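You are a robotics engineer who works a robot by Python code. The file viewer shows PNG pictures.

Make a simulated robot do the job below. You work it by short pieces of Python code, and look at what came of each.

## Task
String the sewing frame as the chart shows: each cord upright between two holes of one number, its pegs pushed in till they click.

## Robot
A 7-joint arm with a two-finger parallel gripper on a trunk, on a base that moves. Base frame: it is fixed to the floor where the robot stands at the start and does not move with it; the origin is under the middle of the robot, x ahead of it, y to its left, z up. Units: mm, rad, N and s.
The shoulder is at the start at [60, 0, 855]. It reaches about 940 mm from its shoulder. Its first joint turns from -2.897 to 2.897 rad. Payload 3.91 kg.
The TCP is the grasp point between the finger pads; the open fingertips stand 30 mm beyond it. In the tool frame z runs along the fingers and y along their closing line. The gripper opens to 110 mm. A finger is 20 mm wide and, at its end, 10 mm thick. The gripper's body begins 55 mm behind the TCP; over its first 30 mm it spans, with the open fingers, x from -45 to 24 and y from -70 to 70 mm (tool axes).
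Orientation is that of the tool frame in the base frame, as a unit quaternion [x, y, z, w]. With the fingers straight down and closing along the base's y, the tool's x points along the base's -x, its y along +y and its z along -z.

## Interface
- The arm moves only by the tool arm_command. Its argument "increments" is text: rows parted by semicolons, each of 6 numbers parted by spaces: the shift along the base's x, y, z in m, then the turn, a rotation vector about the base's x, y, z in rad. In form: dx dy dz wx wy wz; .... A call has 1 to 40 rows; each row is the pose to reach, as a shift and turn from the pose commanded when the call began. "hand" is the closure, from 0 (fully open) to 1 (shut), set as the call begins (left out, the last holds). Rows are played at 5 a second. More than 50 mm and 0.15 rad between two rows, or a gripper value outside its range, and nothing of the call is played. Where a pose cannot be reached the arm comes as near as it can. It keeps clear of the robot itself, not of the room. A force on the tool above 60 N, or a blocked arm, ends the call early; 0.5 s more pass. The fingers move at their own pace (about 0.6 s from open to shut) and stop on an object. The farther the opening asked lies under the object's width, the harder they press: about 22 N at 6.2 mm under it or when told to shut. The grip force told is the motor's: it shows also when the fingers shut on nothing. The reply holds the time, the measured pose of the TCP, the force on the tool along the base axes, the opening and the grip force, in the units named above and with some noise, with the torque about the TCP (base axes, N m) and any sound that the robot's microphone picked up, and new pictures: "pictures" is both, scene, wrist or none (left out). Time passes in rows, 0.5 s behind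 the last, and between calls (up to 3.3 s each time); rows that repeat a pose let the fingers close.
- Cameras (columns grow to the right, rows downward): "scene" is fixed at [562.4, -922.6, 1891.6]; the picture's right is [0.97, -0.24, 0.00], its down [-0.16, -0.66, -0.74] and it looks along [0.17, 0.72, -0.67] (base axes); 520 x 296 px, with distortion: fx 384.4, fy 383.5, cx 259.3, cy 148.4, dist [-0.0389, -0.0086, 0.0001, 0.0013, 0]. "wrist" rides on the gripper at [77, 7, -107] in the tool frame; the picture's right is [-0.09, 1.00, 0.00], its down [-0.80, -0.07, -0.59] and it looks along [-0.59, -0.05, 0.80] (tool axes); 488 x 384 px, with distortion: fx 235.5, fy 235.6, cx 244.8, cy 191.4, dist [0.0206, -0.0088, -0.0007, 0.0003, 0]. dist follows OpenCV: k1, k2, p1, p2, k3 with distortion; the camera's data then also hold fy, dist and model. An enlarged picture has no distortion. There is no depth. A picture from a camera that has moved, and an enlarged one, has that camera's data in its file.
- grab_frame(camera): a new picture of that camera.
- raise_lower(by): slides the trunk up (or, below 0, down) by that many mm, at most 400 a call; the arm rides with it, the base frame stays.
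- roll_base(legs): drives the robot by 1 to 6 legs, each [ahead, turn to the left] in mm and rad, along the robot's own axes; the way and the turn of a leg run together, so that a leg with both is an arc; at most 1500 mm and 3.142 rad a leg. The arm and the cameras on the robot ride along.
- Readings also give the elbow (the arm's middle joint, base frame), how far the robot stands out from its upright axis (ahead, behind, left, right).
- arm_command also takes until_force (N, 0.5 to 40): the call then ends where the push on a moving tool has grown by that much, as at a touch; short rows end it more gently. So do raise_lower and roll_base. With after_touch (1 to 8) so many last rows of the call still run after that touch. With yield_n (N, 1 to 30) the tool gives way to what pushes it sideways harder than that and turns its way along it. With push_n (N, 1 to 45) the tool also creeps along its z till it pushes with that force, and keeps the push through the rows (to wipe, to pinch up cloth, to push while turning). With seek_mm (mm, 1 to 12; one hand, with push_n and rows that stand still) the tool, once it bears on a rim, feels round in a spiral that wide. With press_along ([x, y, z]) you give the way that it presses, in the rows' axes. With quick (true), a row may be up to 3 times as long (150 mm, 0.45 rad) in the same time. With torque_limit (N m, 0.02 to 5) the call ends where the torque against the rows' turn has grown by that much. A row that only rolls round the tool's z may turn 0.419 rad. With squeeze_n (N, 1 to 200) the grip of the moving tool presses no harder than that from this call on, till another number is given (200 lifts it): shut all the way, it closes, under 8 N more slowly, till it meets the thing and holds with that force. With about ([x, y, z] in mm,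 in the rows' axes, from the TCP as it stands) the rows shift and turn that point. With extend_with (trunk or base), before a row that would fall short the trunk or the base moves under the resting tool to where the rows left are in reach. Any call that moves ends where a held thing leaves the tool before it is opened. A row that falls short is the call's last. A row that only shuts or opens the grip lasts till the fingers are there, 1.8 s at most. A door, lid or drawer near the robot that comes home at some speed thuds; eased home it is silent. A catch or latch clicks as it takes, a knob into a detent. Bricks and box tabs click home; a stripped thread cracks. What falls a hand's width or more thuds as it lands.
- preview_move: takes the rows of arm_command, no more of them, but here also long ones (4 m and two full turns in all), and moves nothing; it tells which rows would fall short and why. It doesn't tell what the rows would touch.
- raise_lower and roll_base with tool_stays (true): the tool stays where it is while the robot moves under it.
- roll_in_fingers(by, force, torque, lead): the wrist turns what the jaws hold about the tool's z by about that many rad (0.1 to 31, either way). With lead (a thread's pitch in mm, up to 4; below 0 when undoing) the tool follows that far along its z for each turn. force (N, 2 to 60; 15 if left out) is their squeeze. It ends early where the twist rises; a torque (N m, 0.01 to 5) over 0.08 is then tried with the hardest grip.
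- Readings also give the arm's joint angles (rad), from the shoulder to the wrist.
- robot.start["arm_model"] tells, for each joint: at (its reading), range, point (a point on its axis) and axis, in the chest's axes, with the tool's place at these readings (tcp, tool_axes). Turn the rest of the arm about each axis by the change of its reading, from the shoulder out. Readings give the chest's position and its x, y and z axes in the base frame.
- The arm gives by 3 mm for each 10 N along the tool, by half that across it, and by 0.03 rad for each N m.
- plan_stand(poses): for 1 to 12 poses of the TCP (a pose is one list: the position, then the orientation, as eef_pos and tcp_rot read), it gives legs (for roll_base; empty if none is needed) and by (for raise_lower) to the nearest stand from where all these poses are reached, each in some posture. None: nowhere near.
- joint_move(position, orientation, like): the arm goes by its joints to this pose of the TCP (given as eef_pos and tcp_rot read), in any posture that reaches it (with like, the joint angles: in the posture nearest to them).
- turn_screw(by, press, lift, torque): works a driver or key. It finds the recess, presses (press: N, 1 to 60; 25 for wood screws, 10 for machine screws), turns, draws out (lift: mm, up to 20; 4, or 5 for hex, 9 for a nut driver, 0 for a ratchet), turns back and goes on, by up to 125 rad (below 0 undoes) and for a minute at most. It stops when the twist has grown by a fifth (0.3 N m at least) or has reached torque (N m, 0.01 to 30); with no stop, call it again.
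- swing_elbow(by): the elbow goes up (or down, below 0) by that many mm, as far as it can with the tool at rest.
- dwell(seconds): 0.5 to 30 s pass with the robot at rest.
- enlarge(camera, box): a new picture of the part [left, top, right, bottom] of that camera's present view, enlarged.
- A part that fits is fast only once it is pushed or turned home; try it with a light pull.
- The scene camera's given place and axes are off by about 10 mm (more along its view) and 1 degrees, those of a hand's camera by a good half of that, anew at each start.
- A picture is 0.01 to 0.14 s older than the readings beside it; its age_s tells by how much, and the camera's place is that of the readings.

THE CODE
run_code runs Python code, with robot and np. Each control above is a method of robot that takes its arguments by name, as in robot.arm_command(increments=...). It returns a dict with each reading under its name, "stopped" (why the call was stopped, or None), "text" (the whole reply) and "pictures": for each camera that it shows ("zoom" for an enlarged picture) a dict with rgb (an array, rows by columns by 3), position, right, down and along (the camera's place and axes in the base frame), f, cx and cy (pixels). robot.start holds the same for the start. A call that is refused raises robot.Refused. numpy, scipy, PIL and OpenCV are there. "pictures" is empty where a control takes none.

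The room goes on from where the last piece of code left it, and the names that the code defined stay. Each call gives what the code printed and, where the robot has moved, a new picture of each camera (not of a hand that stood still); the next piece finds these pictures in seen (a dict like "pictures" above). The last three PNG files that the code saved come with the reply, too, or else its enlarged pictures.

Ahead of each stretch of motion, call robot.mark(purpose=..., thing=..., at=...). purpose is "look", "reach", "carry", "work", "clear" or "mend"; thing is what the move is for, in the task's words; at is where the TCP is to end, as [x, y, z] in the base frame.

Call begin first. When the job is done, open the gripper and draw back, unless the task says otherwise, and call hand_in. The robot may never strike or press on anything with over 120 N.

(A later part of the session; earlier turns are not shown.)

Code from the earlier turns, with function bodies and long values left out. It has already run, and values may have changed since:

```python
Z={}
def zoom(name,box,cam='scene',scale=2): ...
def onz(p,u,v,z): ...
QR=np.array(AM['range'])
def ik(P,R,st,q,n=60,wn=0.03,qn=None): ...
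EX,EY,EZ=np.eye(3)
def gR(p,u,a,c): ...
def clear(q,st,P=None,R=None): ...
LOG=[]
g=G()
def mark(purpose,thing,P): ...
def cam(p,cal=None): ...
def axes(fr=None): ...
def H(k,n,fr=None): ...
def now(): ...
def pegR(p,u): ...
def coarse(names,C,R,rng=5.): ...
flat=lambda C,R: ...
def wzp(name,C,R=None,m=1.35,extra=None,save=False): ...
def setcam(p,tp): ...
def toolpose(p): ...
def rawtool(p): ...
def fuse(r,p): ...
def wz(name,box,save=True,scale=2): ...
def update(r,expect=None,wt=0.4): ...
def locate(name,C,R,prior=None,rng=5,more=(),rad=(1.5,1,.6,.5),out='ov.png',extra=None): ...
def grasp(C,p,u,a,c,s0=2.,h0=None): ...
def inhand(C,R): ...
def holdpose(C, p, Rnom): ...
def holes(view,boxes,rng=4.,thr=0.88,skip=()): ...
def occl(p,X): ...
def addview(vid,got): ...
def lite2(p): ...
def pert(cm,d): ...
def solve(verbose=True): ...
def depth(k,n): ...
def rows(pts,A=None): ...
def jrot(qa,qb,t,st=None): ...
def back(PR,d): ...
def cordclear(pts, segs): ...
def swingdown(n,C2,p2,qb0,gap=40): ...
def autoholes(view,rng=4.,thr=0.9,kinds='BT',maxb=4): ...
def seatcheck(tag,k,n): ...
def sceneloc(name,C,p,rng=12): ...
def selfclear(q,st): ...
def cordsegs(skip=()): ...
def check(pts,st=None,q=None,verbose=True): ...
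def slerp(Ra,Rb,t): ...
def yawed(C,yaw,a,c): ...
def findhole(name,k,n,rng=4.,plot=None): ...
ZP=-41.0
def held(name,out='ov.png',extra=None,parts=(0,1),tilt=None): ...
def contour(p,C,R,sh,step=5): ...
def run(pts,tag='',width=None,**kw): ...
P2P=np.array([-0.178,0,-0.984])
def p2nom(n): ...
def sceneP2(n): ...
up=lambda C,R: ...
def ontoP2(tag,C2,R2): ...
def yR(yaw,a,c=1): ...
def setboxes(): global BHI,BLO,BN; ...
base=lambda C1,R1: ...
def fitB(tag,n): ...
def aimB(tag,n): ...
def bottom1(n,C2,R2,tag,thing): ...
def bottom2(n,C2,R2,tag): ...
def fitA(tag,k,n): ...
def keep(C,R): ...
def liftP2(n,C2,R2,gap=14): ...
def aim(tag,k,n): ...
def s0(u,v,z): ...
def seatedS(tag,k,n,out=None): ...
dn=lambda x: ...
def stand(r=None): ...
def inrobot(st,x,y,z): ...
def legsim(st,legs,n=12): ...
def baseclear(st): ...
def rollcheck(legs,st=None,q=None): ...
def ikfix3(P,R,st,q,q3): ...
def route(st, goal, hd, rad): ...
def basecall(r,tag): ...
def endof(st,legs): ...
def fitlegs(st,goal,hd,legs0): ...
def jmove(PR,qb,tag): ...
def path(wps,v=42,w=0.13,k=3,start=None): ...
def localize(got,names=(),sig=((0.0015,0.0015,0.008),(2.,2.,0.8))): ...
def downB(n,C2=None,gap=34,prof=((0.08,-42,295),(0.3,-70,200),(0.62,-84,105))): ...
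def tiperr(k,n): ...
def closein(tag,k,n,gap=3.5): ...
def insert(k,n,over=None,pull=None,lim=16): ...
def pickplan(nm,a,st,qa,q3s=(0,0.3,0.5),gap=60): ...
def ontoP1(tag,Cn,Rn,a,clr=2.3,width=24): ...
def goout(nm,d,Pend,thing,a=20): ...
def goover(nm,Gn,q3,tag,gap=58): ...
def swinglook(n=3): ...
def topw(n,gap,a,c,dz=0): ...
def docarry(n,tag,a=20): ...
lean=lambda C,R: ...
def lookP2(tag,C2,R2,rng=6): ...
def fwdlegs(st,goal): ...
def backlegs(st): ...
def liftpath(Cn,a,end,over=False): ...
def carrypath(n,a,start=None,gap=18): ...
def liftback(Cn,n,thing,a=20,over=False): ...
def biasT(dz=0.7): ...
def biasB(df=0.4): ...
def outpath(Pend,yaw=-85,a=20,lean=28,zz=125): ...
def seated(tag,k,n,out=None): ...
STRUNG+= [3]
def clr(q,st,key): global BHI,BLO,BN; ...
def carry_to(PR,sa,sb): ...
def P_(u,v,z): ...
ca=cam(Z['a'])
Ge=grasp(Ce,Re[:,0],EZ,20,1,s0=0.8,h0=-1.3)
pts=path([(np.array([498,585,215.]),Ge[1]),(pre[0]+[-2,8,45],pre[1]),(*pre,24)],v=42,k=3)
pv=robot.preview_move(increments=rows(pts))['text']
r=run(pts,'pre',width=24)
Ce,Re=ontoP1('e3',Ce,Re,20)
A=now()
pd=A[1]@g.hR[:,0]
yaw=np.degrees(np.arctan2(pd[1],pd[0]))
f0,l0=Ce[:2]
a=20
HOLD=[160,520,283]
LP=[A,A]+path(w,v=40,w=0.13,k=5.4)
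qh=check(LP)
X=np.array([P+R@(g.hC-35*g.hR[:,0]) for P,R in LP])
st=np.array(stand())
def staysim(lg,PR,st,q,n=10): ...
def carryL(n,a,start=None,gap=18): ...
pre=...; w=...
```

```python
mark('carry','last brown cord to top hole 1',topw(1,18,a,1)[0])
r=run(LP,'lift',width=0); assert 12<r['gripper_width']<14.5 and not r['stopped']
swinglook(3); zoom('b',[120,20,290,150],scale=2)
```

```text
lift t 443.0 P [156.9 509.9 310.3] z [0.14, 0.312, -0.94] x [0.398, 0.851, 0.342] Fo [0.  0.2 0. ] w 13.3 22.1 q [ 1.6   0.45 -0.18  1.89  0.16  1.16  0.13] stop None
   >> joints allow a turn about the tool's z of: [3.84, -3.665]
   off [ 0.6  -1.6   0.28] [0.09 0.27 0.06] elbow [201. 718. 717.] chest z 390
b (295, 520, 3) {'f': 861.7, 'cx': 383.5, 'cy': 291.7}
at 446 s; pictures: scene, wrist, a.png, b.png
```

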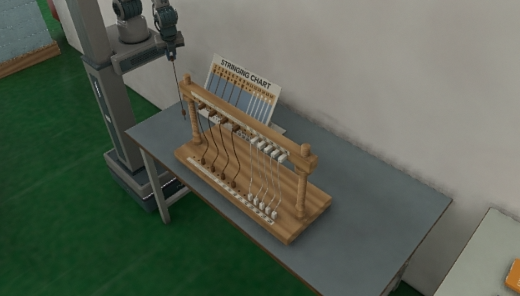

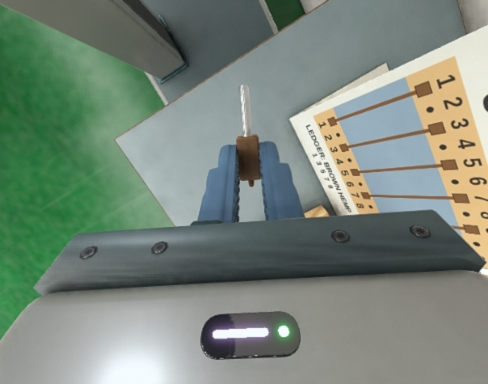

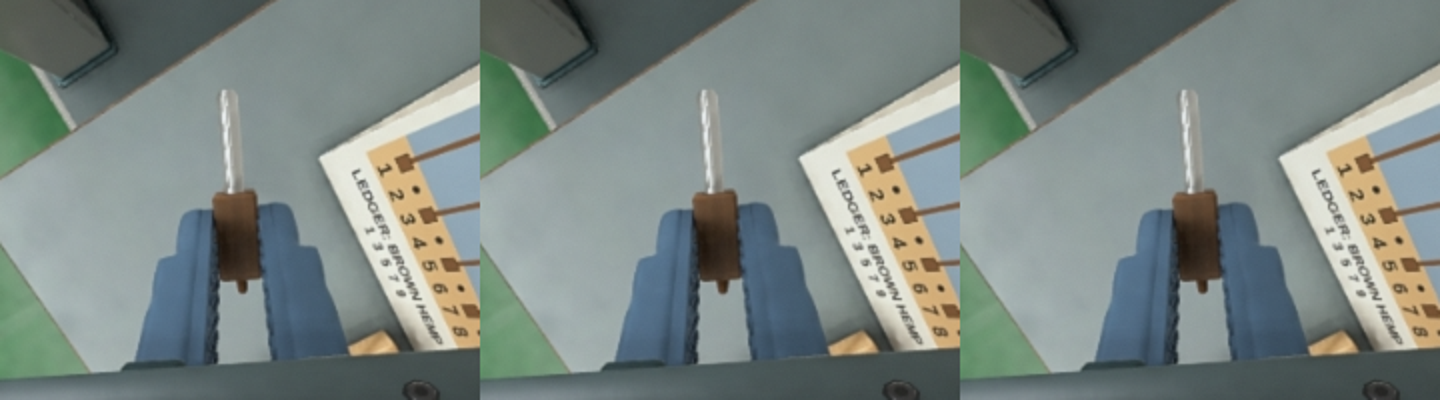

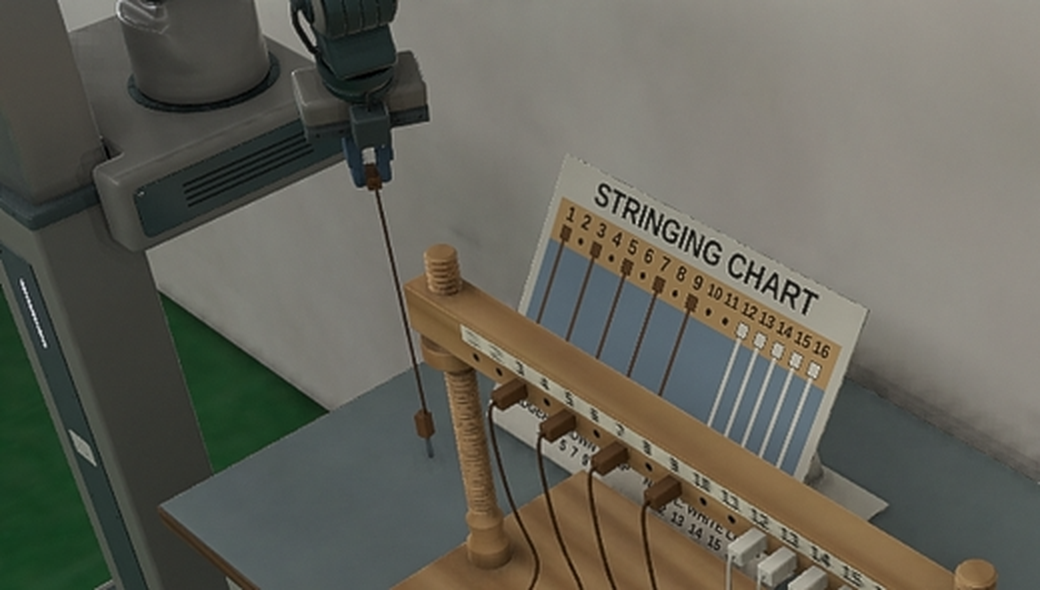

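```python
st=np.array(stand()); lg=fitlegs(st,[-485,705],0.35,[[-370,0.03],[-190,1.03],[-165,-0.7]]); print(lg)
q2,s2=staysim(lg,now(),st,np.array(g.last['joint angles']),n=20)
assert np.array([baseclear(s_) for s_ in legsim(st,lg,20)]).min(0)[0]>=33
r=basecall(robot.roll_base(legs=lg,tool_stays=True),'reverse'); print(baseclear(np.array(stand())))
swinglook(3); zoom('b',[120,20,290,150],scale=2)
```

```text
[[-357.6, 0.0417], [-191.3, 1.0265], [-170.4, -0.7138]]
stay: end [-485.01  705.03    0.35  389.62] q [0.83 0.78 0.02 1.27 0.37 1.13 1.38] err 0.0 margin 0.65 self 207 (124, 'hand(-50, 0, -125)', 'postL') base [ 38 235]
reverse t 471.0 P [151.  502.7 310. ] z [0.151, 0.304, -0.941] x [0.41, 0.847, 0.339] Fo [-0.3 -0.1 -1. ] w 13.3 21.8 q [ 0.79  0.78 -0.04  1.29  0.42  1.13  1.35] stop None
   stand [-485.62  705.5     0.34  388.92]
(111, 298)
b (295, 520, 3) {'f': 861.7, 'cx': 383.5, 'cy': 291.7}
at 471 s; pictures: scene, wrist, a.png, b.png
```

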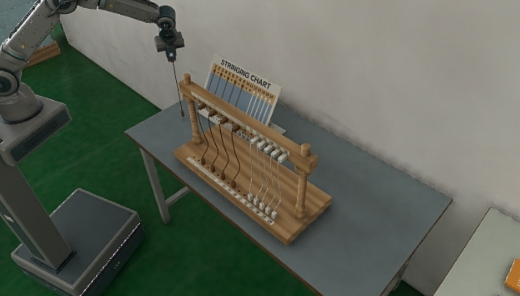

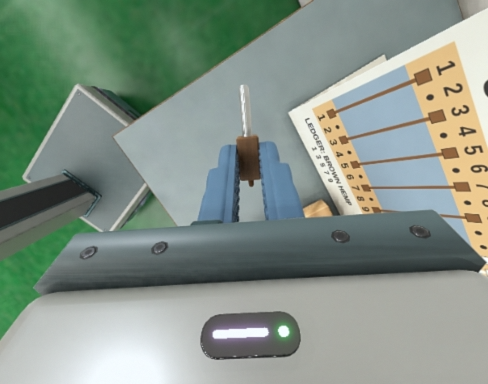

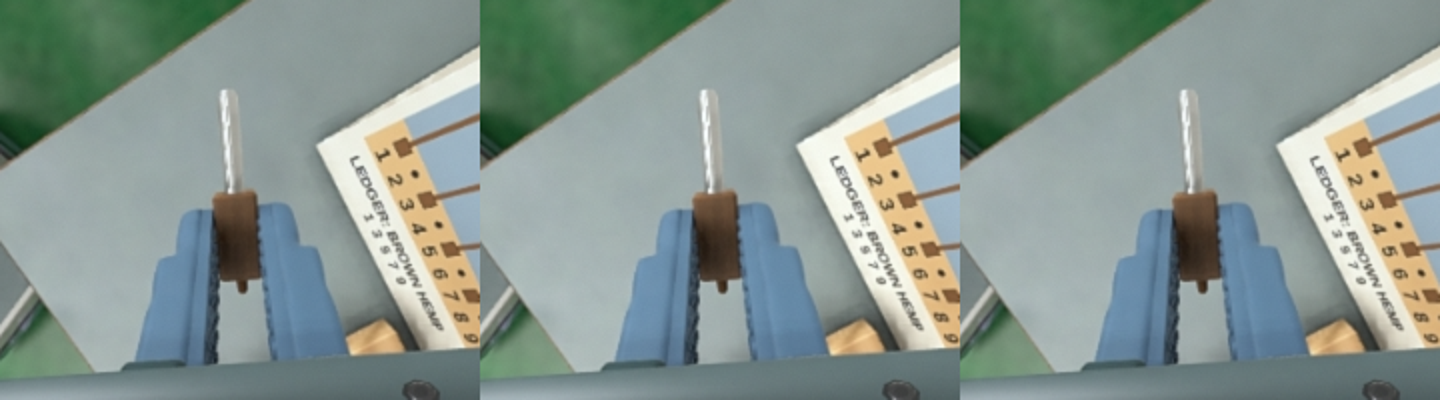

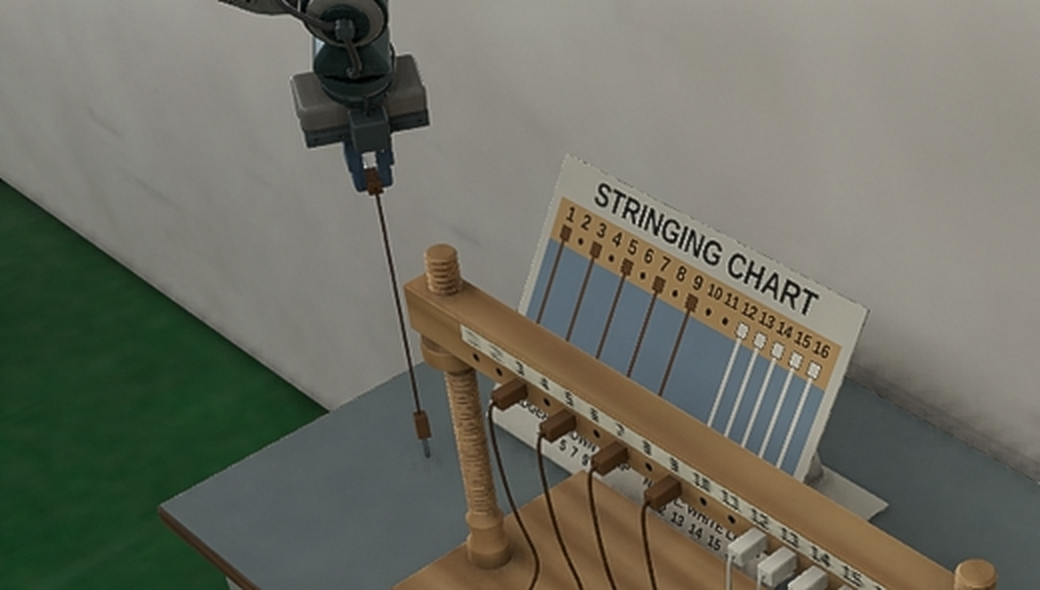

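```python
p2=carryL(1,a); check(p2); pv=robot.preview_move(increments=rows(p2))['text']; assert 'every row is in reach' in pv,pv
X=np.array([P+R@(g.hC-17*g.hR[:,0]) for P,R in p2]); dmin=np.linalg.norm(X[:,:2]-[-37,319],axis=1).min(); print('P2 to board corner',dmin.round(), cordclear(p2,cordsegs())); assert dmin>25
mark('carry','last brown cord to top hole 1',p2[-1][0])
r=run(p2,'carry'); assert not r['stopped']
C,R=aimB('e4',1)
```

```text
rows 23 q [ 1.13  0.75 -0.3   1.38  0.63  0.93  1.78] err 0 margin 0.76 dq 0.10 q6min 0.90 self 236 (77, 'hand(-31, 44.0, -69)', 'bar')
P2 to board corner 39.0 (45, 21, (5, 19, 25))
carry t 476.2 P [-24.1 224.4 304.1] z [0.34, -0.001, -0.941] x [0.941, 0.0, 0.34] Fo [-0.7  0.7 -0.1] w 13.3 22.5 q [ 1.11  0.76 -0.34  1.38  0.66  0.94  1.77] stop None
   >> joints allow a turn about the tool's z of: [1.396, -5.76]
   off [-0.18 -0.67  0.74] [-0.07  0.2   0.01] elbow [-232.  516.  641.] chest z 389
   holes [('T2', 0.88, 0.05, -2.74), ('T4', 0.87, -1.11, -2.81)]
   holes [('B2', 0.97, 0.55, -1.49), ('B4', 0.96, 0.46, -1.49), ('B6', 0.97, 0.41, -1.57), ('B8', 0.97, 0.36, -1.61), ('B10', 0.94, 0.29, -1.65)]
   localized: shift [ 0.63 -0.61 -0.37] [ 0.01 -0.15  0.04] rms 0.40
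   free fit: offset from pick -0.13
   in tool [-0.32 -0.4  28.52] was [-0.62  0.   28.41]
   hole-tip [17.23  0.73 -0.72] tilt deg [-0.   -0.04 -0.09]
at 477 s; pictures: scene, wrist, ov.png
```

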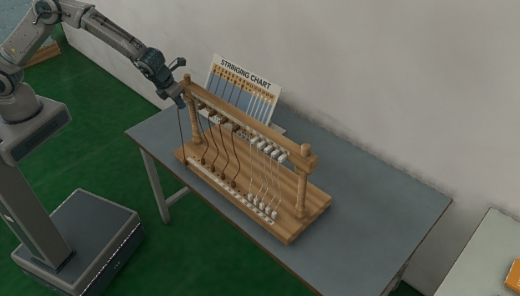

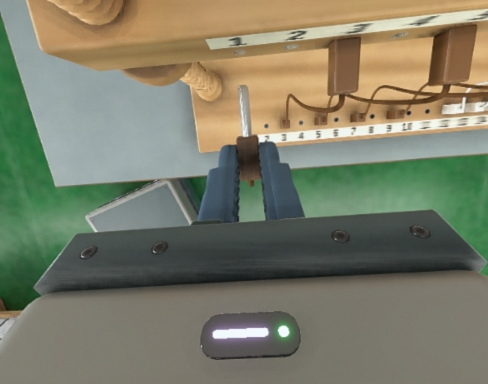

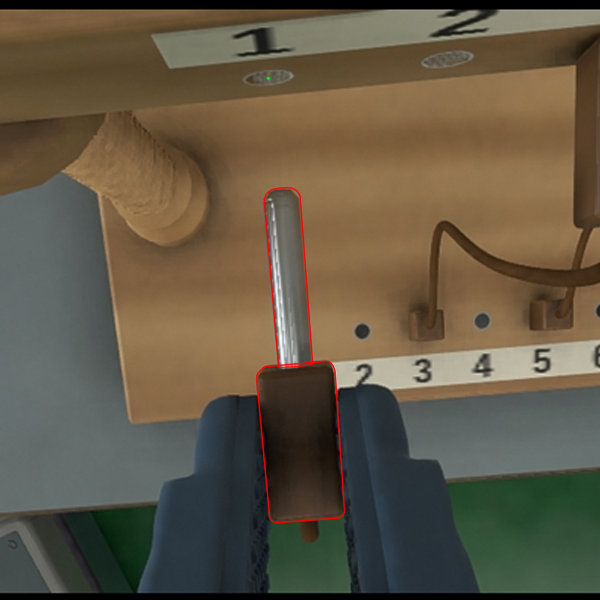

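```python
for n in (3,5): seated('x','T',n)
biasT(0.4); r=insert('T',1); print('snap',g.snap)
wz('a',[190,60,400,225])
```

```text
T3 depth 30.27 (ray shift 0.5)
   T5 depth 30.00 (ray shift -0.0)
insert T1 t 480.6 P [ 25.5 224.3 304. ] z [0.338, -0.003, -0.941] x [0.941, -0.001, 0.338] Fo [-1.7 -0.8 -1. ] w 13.3 22.0 q [ 1.05  0.83 -0.35  1.24  0.65  0.98  1.87] stop None
   >> joints allow a turn about the tool's z of: [1.222, -5.76] | heard: snap
   off [0.66 0.19 0.01] [-0.21  0.26 -0.02] elbow [-208.  514.  617.] chest z 389
   depth 30.8 lateral [ 0.    0.07 -0.23]
snap True
at 481 s; pictures: scene, wrist, a.png
```

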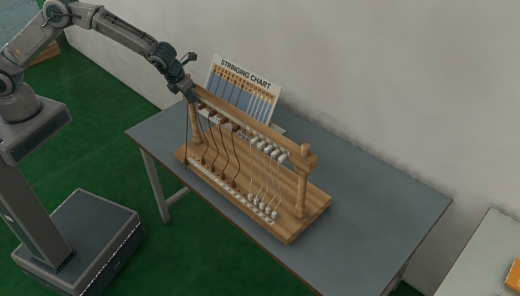

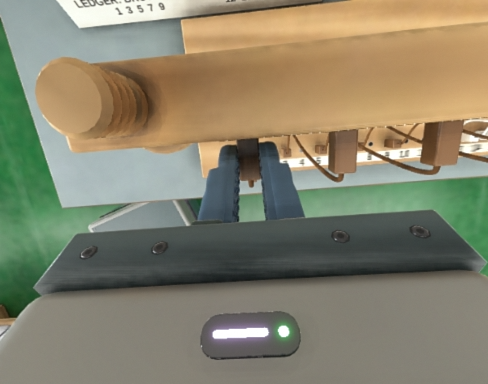

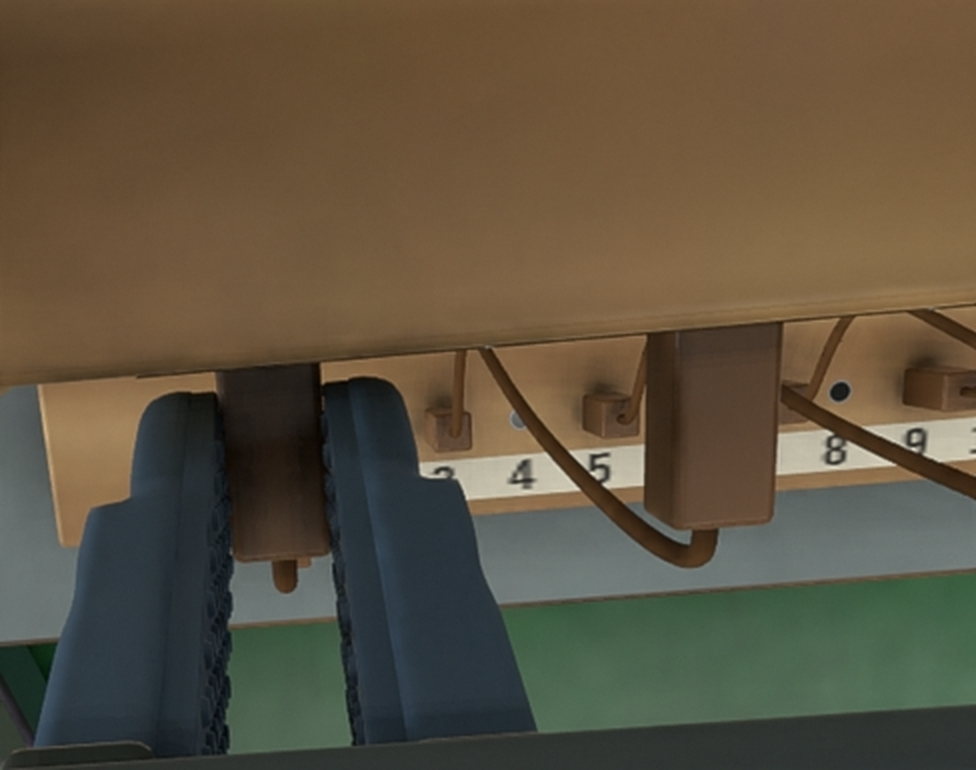

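```python
pts,Gp=downB(1,p2nom(1)); q=check(pts); print(clear(q,stand()), cordclear(pts[4:],cordsegs()))
assert abs(q[2])<0.6
STRUNG.append(1) if 1 not in STRUNG else None
C2,R2=bottom1(1,p2nom(1),pegR(P2P,-EX),'e5','brown')
print(C2,R2[:,0])
```

```text
rows 15 q [1.82 1.32 0.3  1.52 1.44 0.75 0.38] err 0 margin 0.74 dq 0.18 q6min 0.59 self 223 (36, 'hand(10, -44.0, -69)', 'postL')
(108, 'hand(-31, 0, -69)', 'table') (49, 0, (5, 19, 25))
rows 15 q [1.82 1.32 0.3  1.52 1.44 0.75 0.38] err 0 margin 0.74 dq 0.18 q6min 0.59 self 223 (36, 'hand(10, -44.0, -69)', 'postL')
down t 484.1 P [-95.9 226.7  35.5] z [0.864, -0.004, -0.504] x [0.504, 0.004, 0.864] Fo [0.4 0.3 0. ] w 19.7 0.2 q [1.83 1.32 0.31 1.54 1.45 0.74 0.36] stop None
   >> joints allow a turn about the tool's z of: [2.618, -5.061]
   off [-0.58  1.87  0.37] [-0.27  0.04 -0.11] elbow [-388.  347.  448.] chest z 388
   holes [('B2', 0.96, 0.46, -0.18), ('B4', 0.96, 0.56, -0.16), ('B6', 0.96, 0.61, -0.13)]
   localized: shift [ 0.01 -0.4   0.17] [-0.   -0.   -0.02] rms 0.11
C [-43.68 226.57   3.93] axis [-0.157, 0.005, -0.988] y [-0.007, -1.0, -0.003] sd [0.21 0.03 0.27] [0.1 0.5 0.3] rms 1.86  shifts []
   in tool [-0.87 -0.59 61.02] [-0.93 -0.01  0.36]
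[-43.68 226.57   3.93] [-0.16  0.   -0.99]
at 484 s; pictures: scene, wrist, ov.png
```

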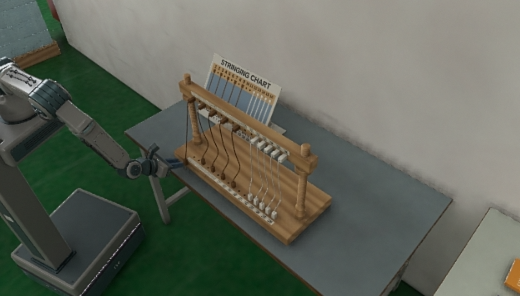

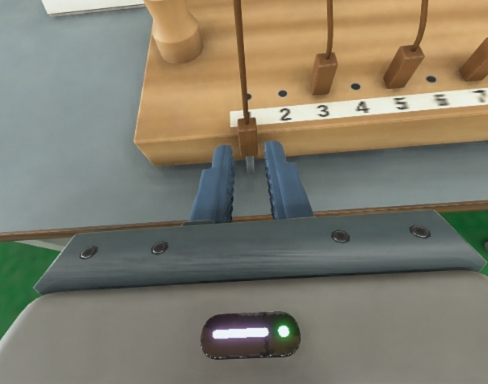

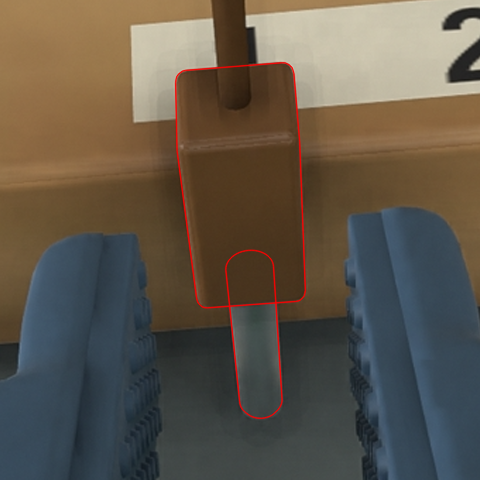

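```python
for n in (3,5): seated('x','B',n)
C,R=bottom2(1,C2,R2,'e6')
```

```text
B3 depth 29.38 (ray shift -2.3)
   B5 depth 30.19 (ray shift -2.6)
onto P2 t 485.4 P [-65.1 225.2  17.2] z [0.87, 0.003, -0.493] x [0.493, -0.008, 0.87] Fo [ 0.6 -0.3 -0.6] w 24.1 0.0 q [1.78 1.39 0.32 1.45 1.45 0.73 0.4 ] stop None
   >> joints allow a turn about the tool's z of: [2.618, -5.061]
   off [-0.01 -1.34 -0.62] [ 0.2  -0.05 -0.06] elbow [-369.  350.  423.] chest z 388
   holes [('B2', 0.95, 0.61, 0.51), ('B4', 0.95, 0.4, 0.44), ('B6', 0.95, 0.1, 0.45)]
   localized: shift [-0.05 -0.78 -0.48] [0.02 0.01 0.05] rms 0.25
C [-43.49 226.53   3.71] axis [-0.156, 0.005, -0.988] y [0.003, -1.0, -0.005] sd [0.16 0.03 0.24] [0.1 0.4 0.3] rms 2.26  shifts []
   in tool [-0.73 -1.5  26.15] [-0.94  0.    0.35]
   residual [0.25 1.54 0.63]
rows 10 q [1.75 1.35 0.35 1.45 1.55 0.83 0.37] err 0 margin 0.68 dq 0.04 q6min 0.73 self 224 (64, 'hand(10, 44.0, -69)', 'cords')
lift P2 t 487.7 P [-23.5 226.9  69.9] z [0.935, -0.005, -0.354] x [0.354, 0.0, 0.935] Fo [ 0.4  0.2 -1. ] w 12.9 21.6 q [1.79 1.36 0.41 1.46 1.52 0.78 0.36] stop None
   >> joints allow a turn about the tool's z of: [2.618, -4.887]
   off [1.09 1.87 0.55] [-0.12  0.06 -0.14] elbow [-369.  349.  436.] chest z 388
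   holes [('B1', 0.95, 0.39, 0.1), ('B4', 0.96, 0.76, -0.07), ('B6', 0.96, 0.86, -0.15)]
   localized: shift [-0.42 -0.47  0.53] [ 0.   -0.01  0.1 ] rms 0.31
   in tool [-0.8  -0.33 26.1 ] [-0.939, -0.001, 0.344] was [-0.73  0.   26.15] [-0.936, 0.0, 0.352]
   hole-tip [ -0.    -1.35 -14.93] tilt deg [ 0.09 -0.56  0.  ]
at 488 s; pictures: scene, wrist, ov.png
```

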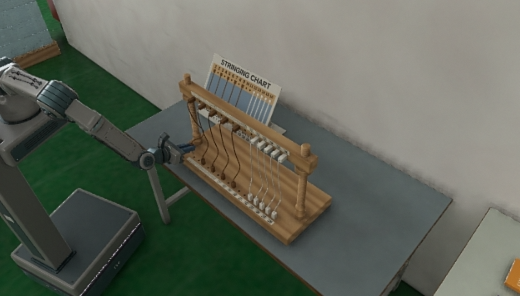

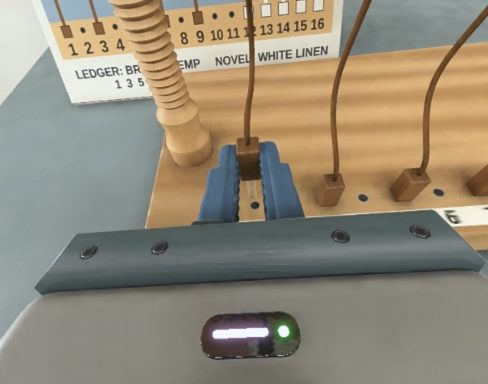

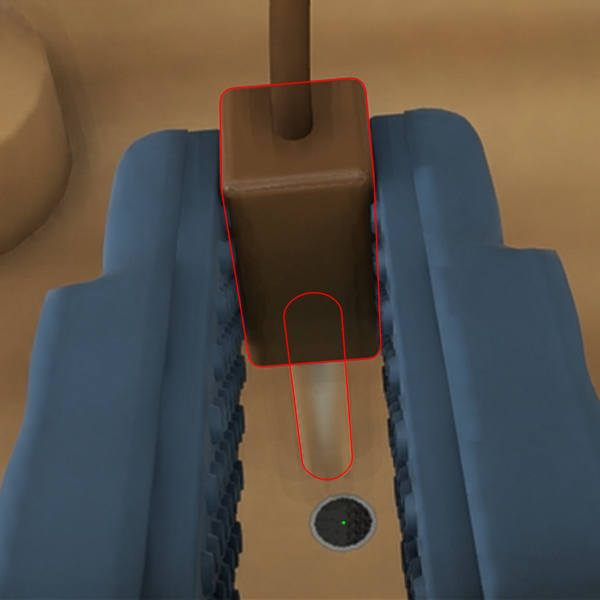

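```python
biasB(); r=insert('B',1); print('snap',g.snap)
localize(autoholes('e7'))
for n in (1,3,5): seated('x%d'%n,'B',n)
wz('a',[215,120,375,200],scale=2)
```

```text
insert B1 t 491.3 P [-23.3 225.1  25.4] z [0.94, 0.0, -0.342] x [0.342, -0.006, 0.94] Fo [1.  2.  1.8] w 12.9 22.2 q [1.77 1.48 0.39 1.35 1.49 0.81 0.36] stop None
   >> joints allow a turn about the tool's z of: [2.618, -4.712] | heard: snap
   off [0.5  0.   0.41] [ 0.33 -0.06 -0.03] elbow [-361.  348.  391.] chest z 388
   depth 29.9 lateral [0.56 0.29 0.  ]
snap True
   holes [('B4', 0.95, -0.42, 0.81), ('B6', 0.95, -0.96, 0.84)]
   localized: shift [-0.06 -0.24 -0.92] [0.04 0.02 0.02] rms 0.40
   B1 depth 29.93 (ray shift -0.5)
   B3 depth 29.31 (ray shift -2.1)
   B5 depth 30.10 (ray shift -2.8)
at 491 s; pictures: scene, wrist, a.png
```

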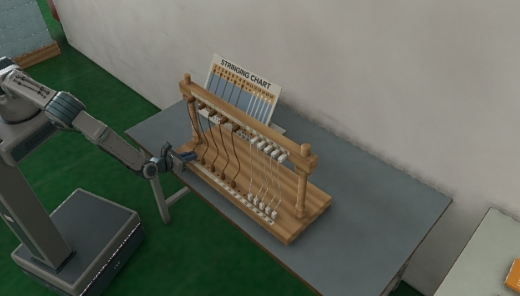

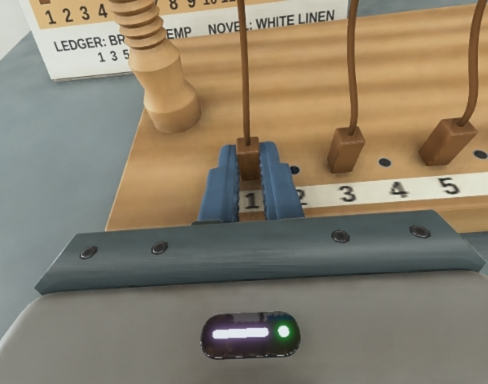

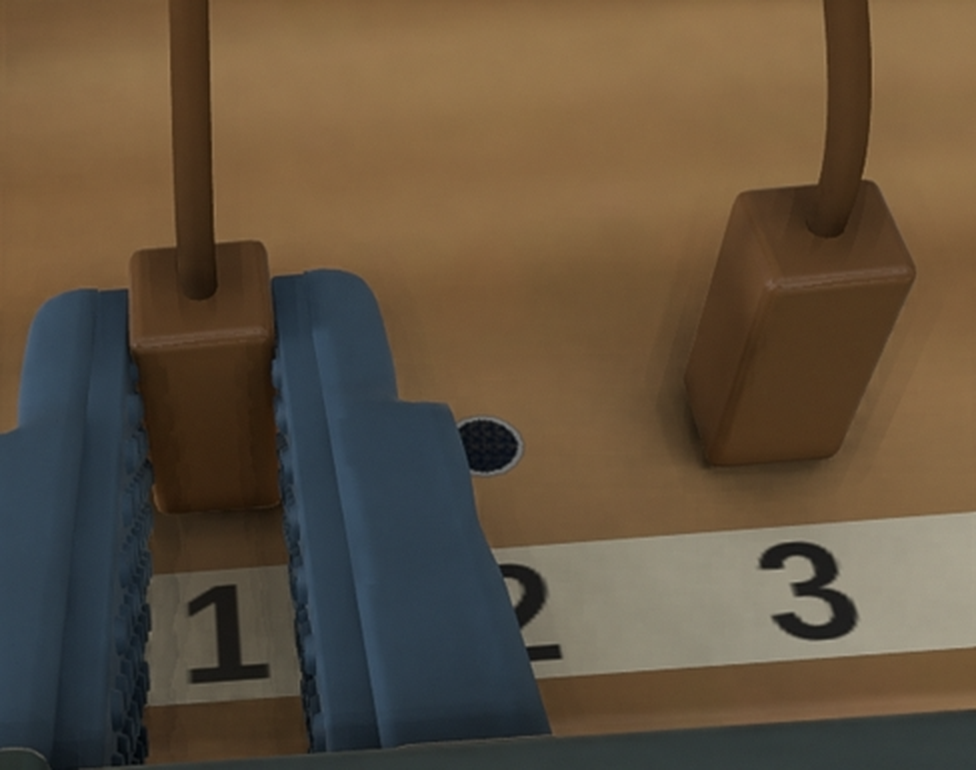

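```python
print([(t,d['ft_force'][2]) for t,d in LOG if t.startswith(('insert B','press','seat','re'))])
zoom('a',[225,118,312,167],scale=2); zoom('b',[215,178,302,227],scale=2); zoom('c',[175,90,262,139],scale=2)
```

```text
[('press', -1.4), ('insert B16', -7.2), ('insert B15', 9.2), ('insert B14', 0.7), ('press 16', 10.4), ('reverse', 0.4), ('seat', 3.4), ('insert B13', 0.4), ('reverse', 0.2), ('insert B12', 7.5), ('reverse', -0.4), ('insert B9', -0.8), ('reverse', 0.2), ('insert B7', -2.9), ('reverse', -0.9), ('insert B5', 2.9), ('reverse', -0.5), ('insert B3', -1.0), ('press B3', 2.2), ('reverse', -1.0), ('insert B1', 1.8)]
a (295, 520, 3) {'f': 2295.7, 'cx': 205.2, 'cy': 183.0}
b (295, 520, 3) {'f': 2293.5, 'cx': 264.9, 'cy': -176.6}
c (295, 520, 3) {'f': 2289.1, 'cx': 503.9, 'cy': 350.5}
at 491 s; pictures: a.png, b.png, c.png
```

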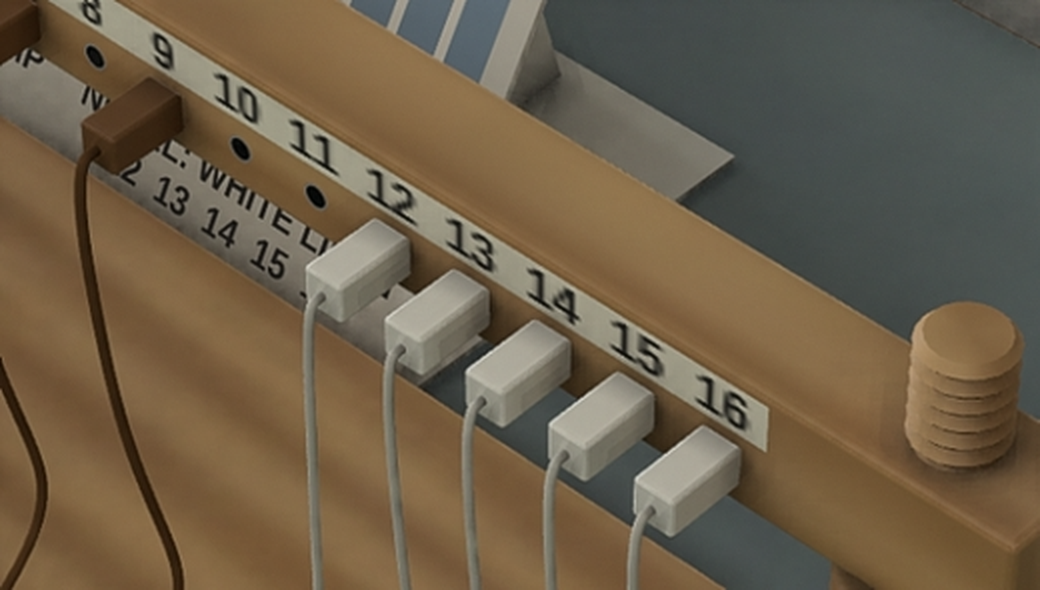

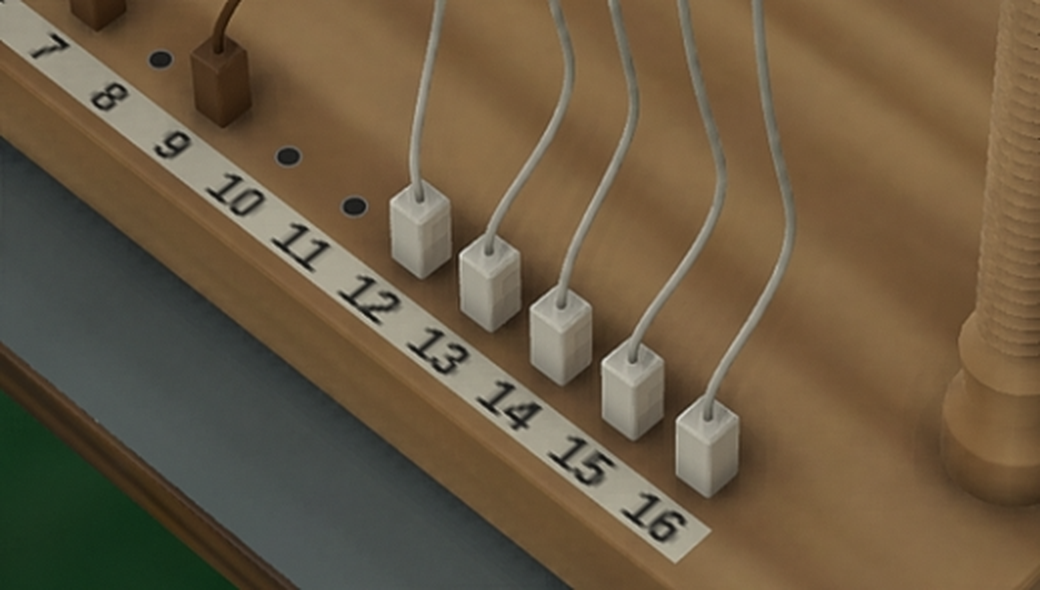

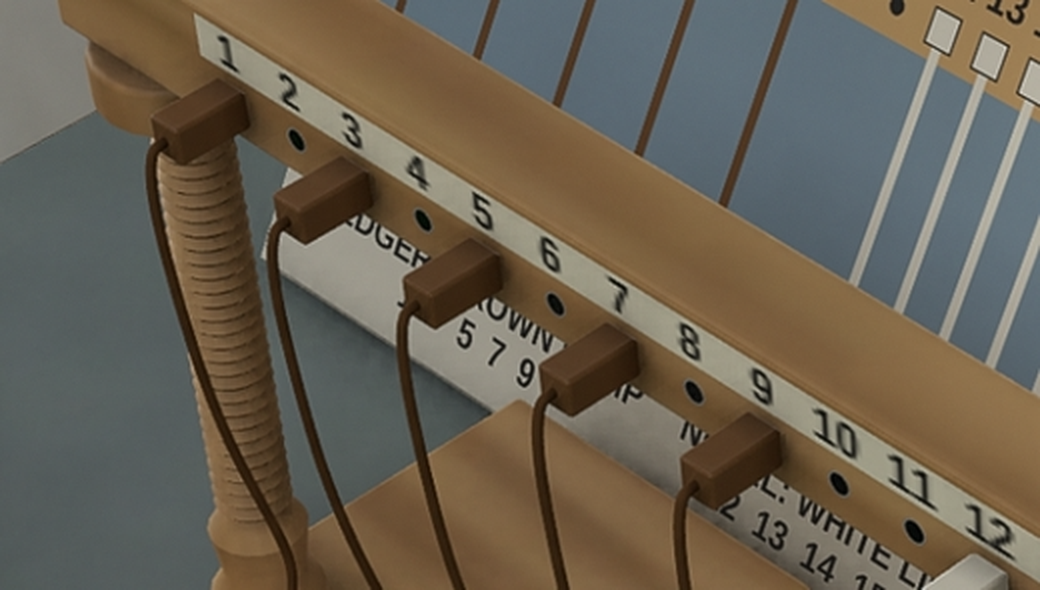

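```python
zoom('d',[178,143,265,192],scale=2)
for tag,k,ns in (('c','T',(1,3,5,7,9)),('a','T',(9,12,13,14,15,16)),('d','B',(3,5,7,9)),('b','B',(9,12,13,14,15,16))):
    for n in ns:
        try: seatedS(tag,k,n)
        except Exception as e: print(tag,k,n,'ERR',e)
```

```text
d (295, 520, 3) {'f': 2291.3, 'cx': 486.0, 'cy': 33.1}
   c T1 depth 30.17 [-13.83  -0.09  -0.2 ]
   c T3 depth 30.18 [-13.81   0.06   0.04]
   c T5 depth 30.10 [-13.9    0.05   0.03]
   c T7 depth 30.39 [-13.61   0.02  -0.  ]
   c T9 depth 30.51 [-13.49  -0.15  -0.15]
   a T9 depth 30.21 [-13.79  -0.18  -0.17]
   a T12 depth 30.17 [-13.83  -0.    -0.01]
   a T13 depth 30.09 [-13.91  -0.12  -0.08]
   a T14 depth 30.20 [-13.8   -0.03  -0.04]
   a T15 depth 30.26 [-13.74   0.01  -0.  ]
   a T16 depth 30.30 [-13.7   -0.05  -0.04]
   d B3 depth 29.86 [ 0.19 -0.07 14.14]
   d B5 depth 30.69 [ 0.19 -0.07 13.31]
   d B7 depth 30.62 [ 0.11 -0.06 13.37]
   d B9 depth 31.13 [-0.03  0.03 12.87]
   b B9 depth 31.03 [ 0.01  0.   12.96]
   b B12 depth 30.13 [ 0.13 -0.12 13.86]
   b B13 depth 30.41 [ 0.13 -0.12 13.59]
   b B14 depth 30.30 [ 0.14 -0.17 13.7 ]
   b B15 depth 30.10 [ 0.02 -0.02 13.9 ]
   b B16 depth 30.69 [ 0.06 -0.08 13.31]
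at 491 s; pictures: d.png
```

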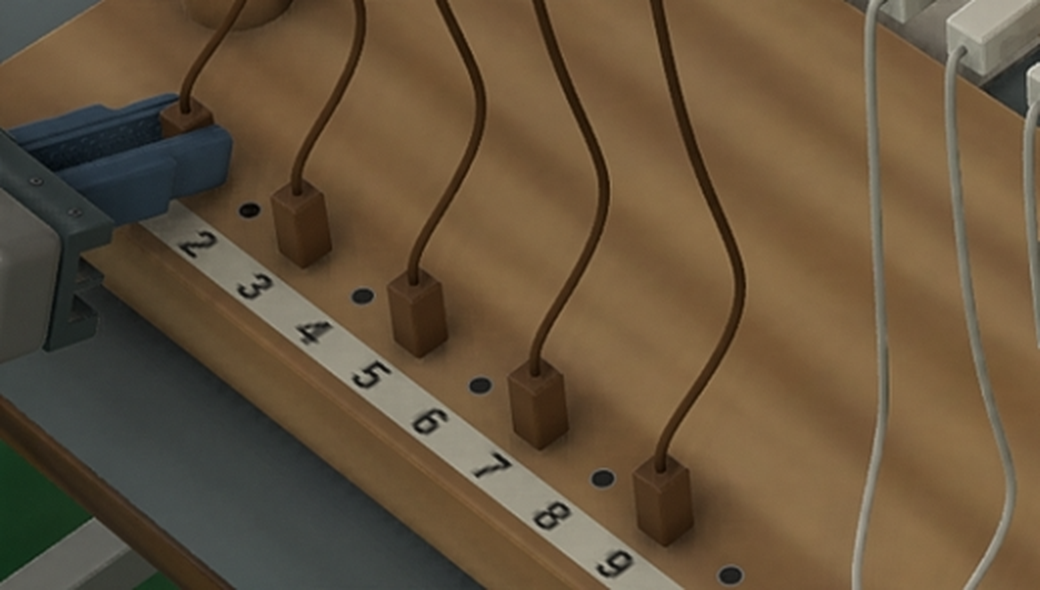

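```python
setboxes()
A=g.cmd or now(); M=now(); G3=(M[0]+H('B',3)-H('B',1)+[-0.3,0,0.7],axes()@gR(-EZ,-EX,20,-1)); print(A[0],M[0],G3[0])
w=[(*back(A,38),16),(*back(G3,38),26),(*G3,14)]
pts=[A,A]+path(w,v=26,k=2,start=A); check(pts)
X=np.array([P+R[:,2]*30 for P,R in pts]); print(X.round(0).tolist())
pv=robot.preview_move(increments=rows(pts,A))['text']; assert 'every row is in reach' in pv,pv
mark('reach','lower peg of the brown cord at 3, to press it home',G3[0]); r=run(pts,'to peg 3',width=24); assert not r['stopped']
localize(autoholes('p3'))
C3,R3=locate('p3a',H('B',3)+EZ*14.7,pegR(-EZ,-EX),prior=lambda C1,R1:np.r_[np.cross(R1[:,0],EZ)/0.01,(C1-H('B',3))[0]/0.2],rng=2)
for n in (3,5): seated('x','B',n)
```

```text
[-23.88 224.77  25.01] [-23.44 224.53  24.49] [-23.81 164.53  25.19]
rows 12 q [1.69 1.53 0.26 1.07 1.43 0.93 0.6 ] err 0 margin 0.53 dq 0.10 q6min 0.82 self 224 (51, 'hand(-31, -44.0, -69)', 'board')
[[4.0, 225.0, 15.0], [4.0, 225.0, 15.0], [1.0, 225.0, 16.0], [-10.0, 225.0, 20.0], [-23.0, 224.0, 25.0], [-30.0, 212.0, 27.0], [-31.0, 190.0, 28.0], [-29.0, 171.0, 27.0], [-20.0, 165.0, 24.0], [-8.0, 165.0, 19.0], [1.0, 164.0, 16.0], [4.0, 164.0, 15.0]]
to peg 3 t 494.4 P [-24.  164.8  23.6] z [0.94, 0.002, -0.341] x [0.341, -0.007, 0.94] Fo [-1.2  0.   0.8] w 24.1 0.0 q [1.72 1.54 0.32 1.07 1.38 0.9  0.61] stop None
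   >> joints allow a turn about the tool's z of: [2.269, -4.538]
   off [-0.02  0.19 -1.32] [ 0.36 -0.03  0.02] elbow [-345.  353.  364.] chest z 388
   holes [('B6', 0.96, 0.45, -0.25), ('B8', 0.96, 0.54, -0.28)]
   localized: shift [ 0.1  -0.36  0.14] [-0.01 -0.    0.02] rms 0.09
C [  1.06 165.1   15.11] axis [-0.015, -0.001, -1.0] y [0.003, -1.0, 0.001] sd [0.21 0.03 0.21] [0.1 0.5 0.2] rms 0.93  shifts []
   in tool [-0.09 -0.72 26.41] [-0.94  0.01  0.33]
   B3 depth 29.16 (ray shift -1.7)
   B5 depth 30.04 (ray shift -2.0)
at 494 s; pictures: scene, wrist, ov.png
```

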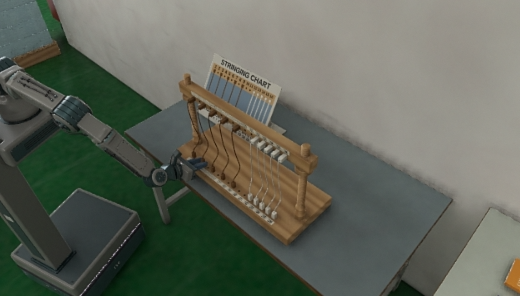

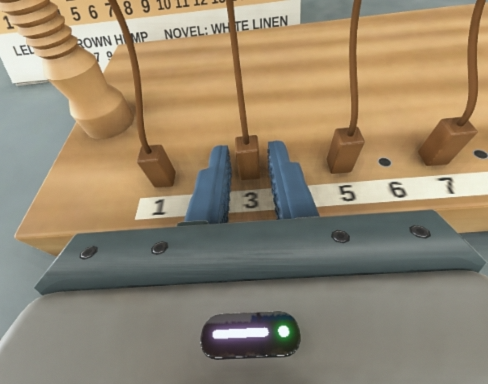

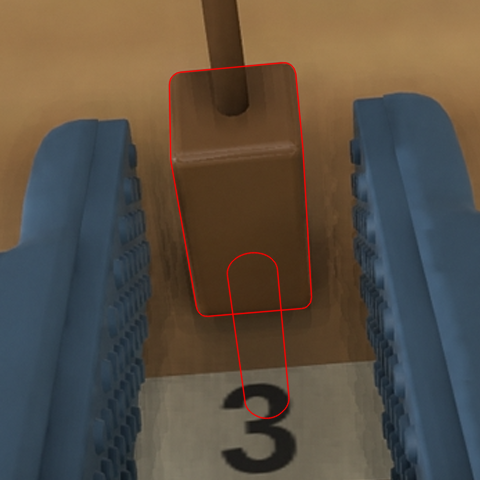

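```python
M=now(); A=(M[0]+[0,0.4,1.2],M[1])
dz=[0,0,0,-1.2,-2.4,-3.6,-4.8,-6,-7,-7,-1.2]
pts=[(A[0]+[0,0,z],A[1]) for z in dz]
mark('work','press the lower peg home in base hole 3',pts[-1][0])
r=run(pts,'press B3 firm',width=0,until_force=14); g.cmd=None if r['stopped'] else pts[-1]
localize(autoholes('p4'))
for n in (1,3,5): seated('x','B',n)
wz('a',[140,120,375,200],scale=2)
```

```text
press B3 firm t 497.0 P [-23.7 165.9  23.1] z [0.94, 0.002, -0.341] x [0.341, -0.007, 0.94] Fo [0.7 0.3 0.6] w 12.8 22.5 q [1.72 1.55 0.32 1.07 1.38 0.9  0.61] stop None
   >> joints allow a turn about the tool's z of: [2.269, -4.538]
   off [-0.32  1.2  -1.08] [0.03 0.01 0.01] elbow [-345.  353.  364.] chest z 389
   holes [('B6', 0.96, 1.22, -0.29)]
   localized: shift [ 0.27 -1.08  0.14] [-0.01 -0.   -0.07] rms 0.19
   B1 depth 30.03 (ray shift -2.1)
   B3 depth 29.86 (ray shift -0.6)
   B5 depth 29.96 (ray shift -2.0)
at 497 s; pictures: scene, wrist, a.png
```

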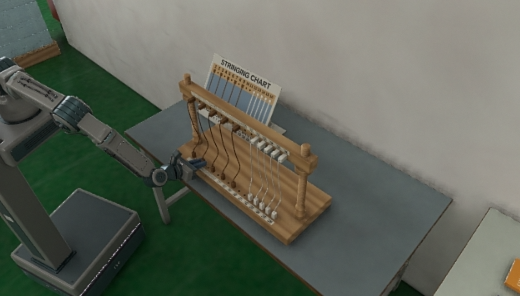

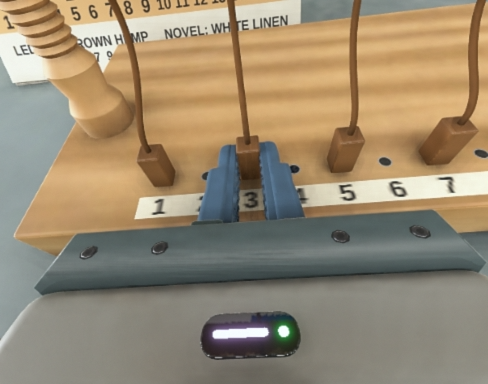

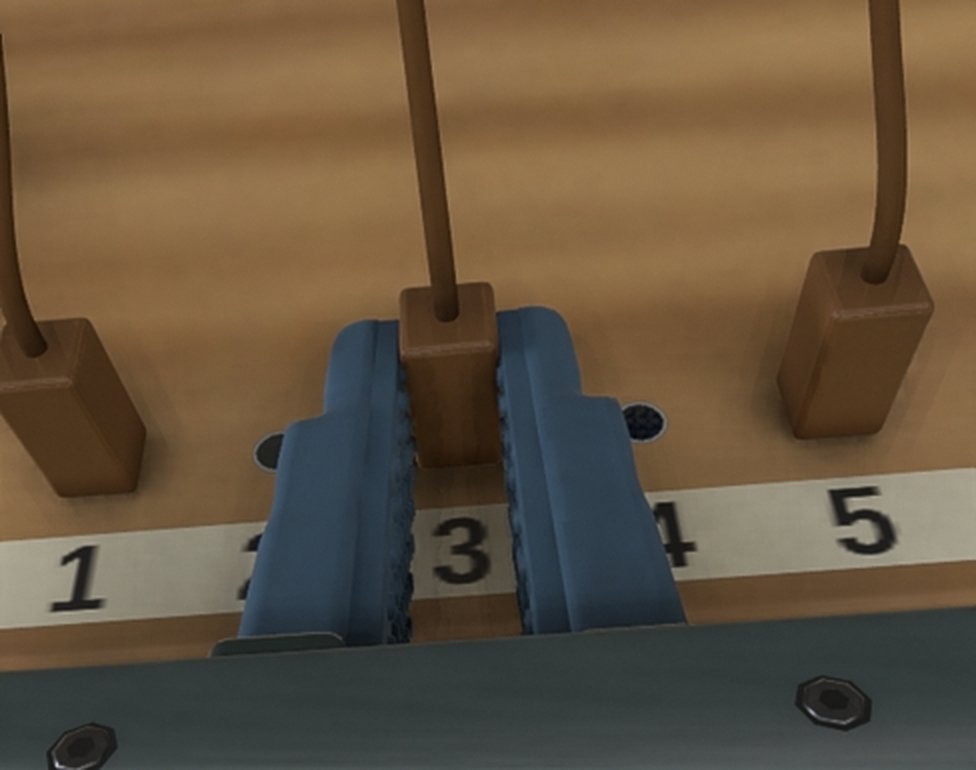

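```python
A=g.cmd or now(); E=(np.array([-175,150,135.]),yR(-22,70))
p1=[A,A]+path([(*back(A,55),18)],v=30,k=2,start=A); p2=path([E],v=34,w=0.1,k=2,start=p1[-1]); check(p1+p2); print(cordclear(p2,cordsegs()))
pv=robot.preview_move(increments=rows(p1+p2,A))['text']; assert 'every row is in reach' in pv,pv
mark('clear','strung sewing frame',E[0]); r=run(p1,'release',width=28); assert not r['stopped']
g.cmd=p1[-1]; r=run(p2,'draw back',hand=0.0)
localize(autoholes('z1',rng=5))
for n in (1,3,5,7,9,12,13,14,15,16):
    try: seated('x','B',n)
    except Exception as e: print(n,'ERR',e)
zoom('a',[150,50,350,260],scale=2); wz('b',[60,0,488,230])
```

```text
rows 15 q [2.   1.14 0.31 1.7  1.83 0.85 0.23] err 0 margin 0.52 dq 0.11 q6min 0.84 self 217 (50, 'hand(-31, 44.0, -69)', 'board')
(49, 0, (5, -19, 25))
release t 499.2 P [-76.9 164.3  44.2] z [0.94, 0.0, -0.342] x [0.342, -0.006, 0.94] Fo [ 0.3 -0.5  0.3] w 27.7 0.0 q [1.81 1.46 0.3  1.21 1.36 0.94 0.56] stop None
   >> joints allow a turn about the tool's z of: [2.443, -4.538]
   off [-1.45 -0.42  1.02] [-0.04  0.04 -0.07] elbow [-378.  348.  397.] chest z 389
draw back t 501.0 P [-176.5  149.2  136.6] z [0.873, -0.35, -0.34] x [0.316, -0.126, 0.94] Fo [ 0.7  0.4 -0.5] w 109.9 0.0 q [2.09 1.18 0.43 1.69 1.77 0.76 0.21] stop None
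   >> joints allow a turn about the tool's z of: [2.793, -3.316]
   off [-1.33 -0.35  1.38] [-0.07 -0.09  0.13] elbow [-479.  363.  503.] chest z 391
   holes [('B2', 0.98, 0.52, -0.77), ('B4', 0.98, 0.68, -0.78), ('B6', 0.98, 0.85, -0.79), ('B8', 0.98, 0.97, -0.79), ('B10', 0.98, 1.11, -0.81), ('B11', 0.98, 1.16, -0.81)]
   localized: shift [ 0.19 -0.56  0.45] [-0.01 -0.02 -0.  ] rms 0.17
   B1 depth 30.38 (ray shift 0.0)
   B3 depth 30.23 (ray shift -1.4)
   B5 depth 30.22 (ray shift -0.3)
   B7 depth 30.34 (ray shift -0.4)
   B9 depth 30.73 (ray shift -0.6)
   B12 depth 30.18 (ray shift -0.4)
   B13 depth 30.19 (ray shift 0.0)
   B14 depth 30.17 (ray shift -0.1)
   B15 depth 30.24 (ray shift 0.1)
   B16 depth 30.34 (ray shift 0.0)
a (295, 520, 3) {'f': 535.6, 'cx': 273.2, 'cy': 138.2}
at 501 s; pictures: scene, wrist, a.png, b.png
```

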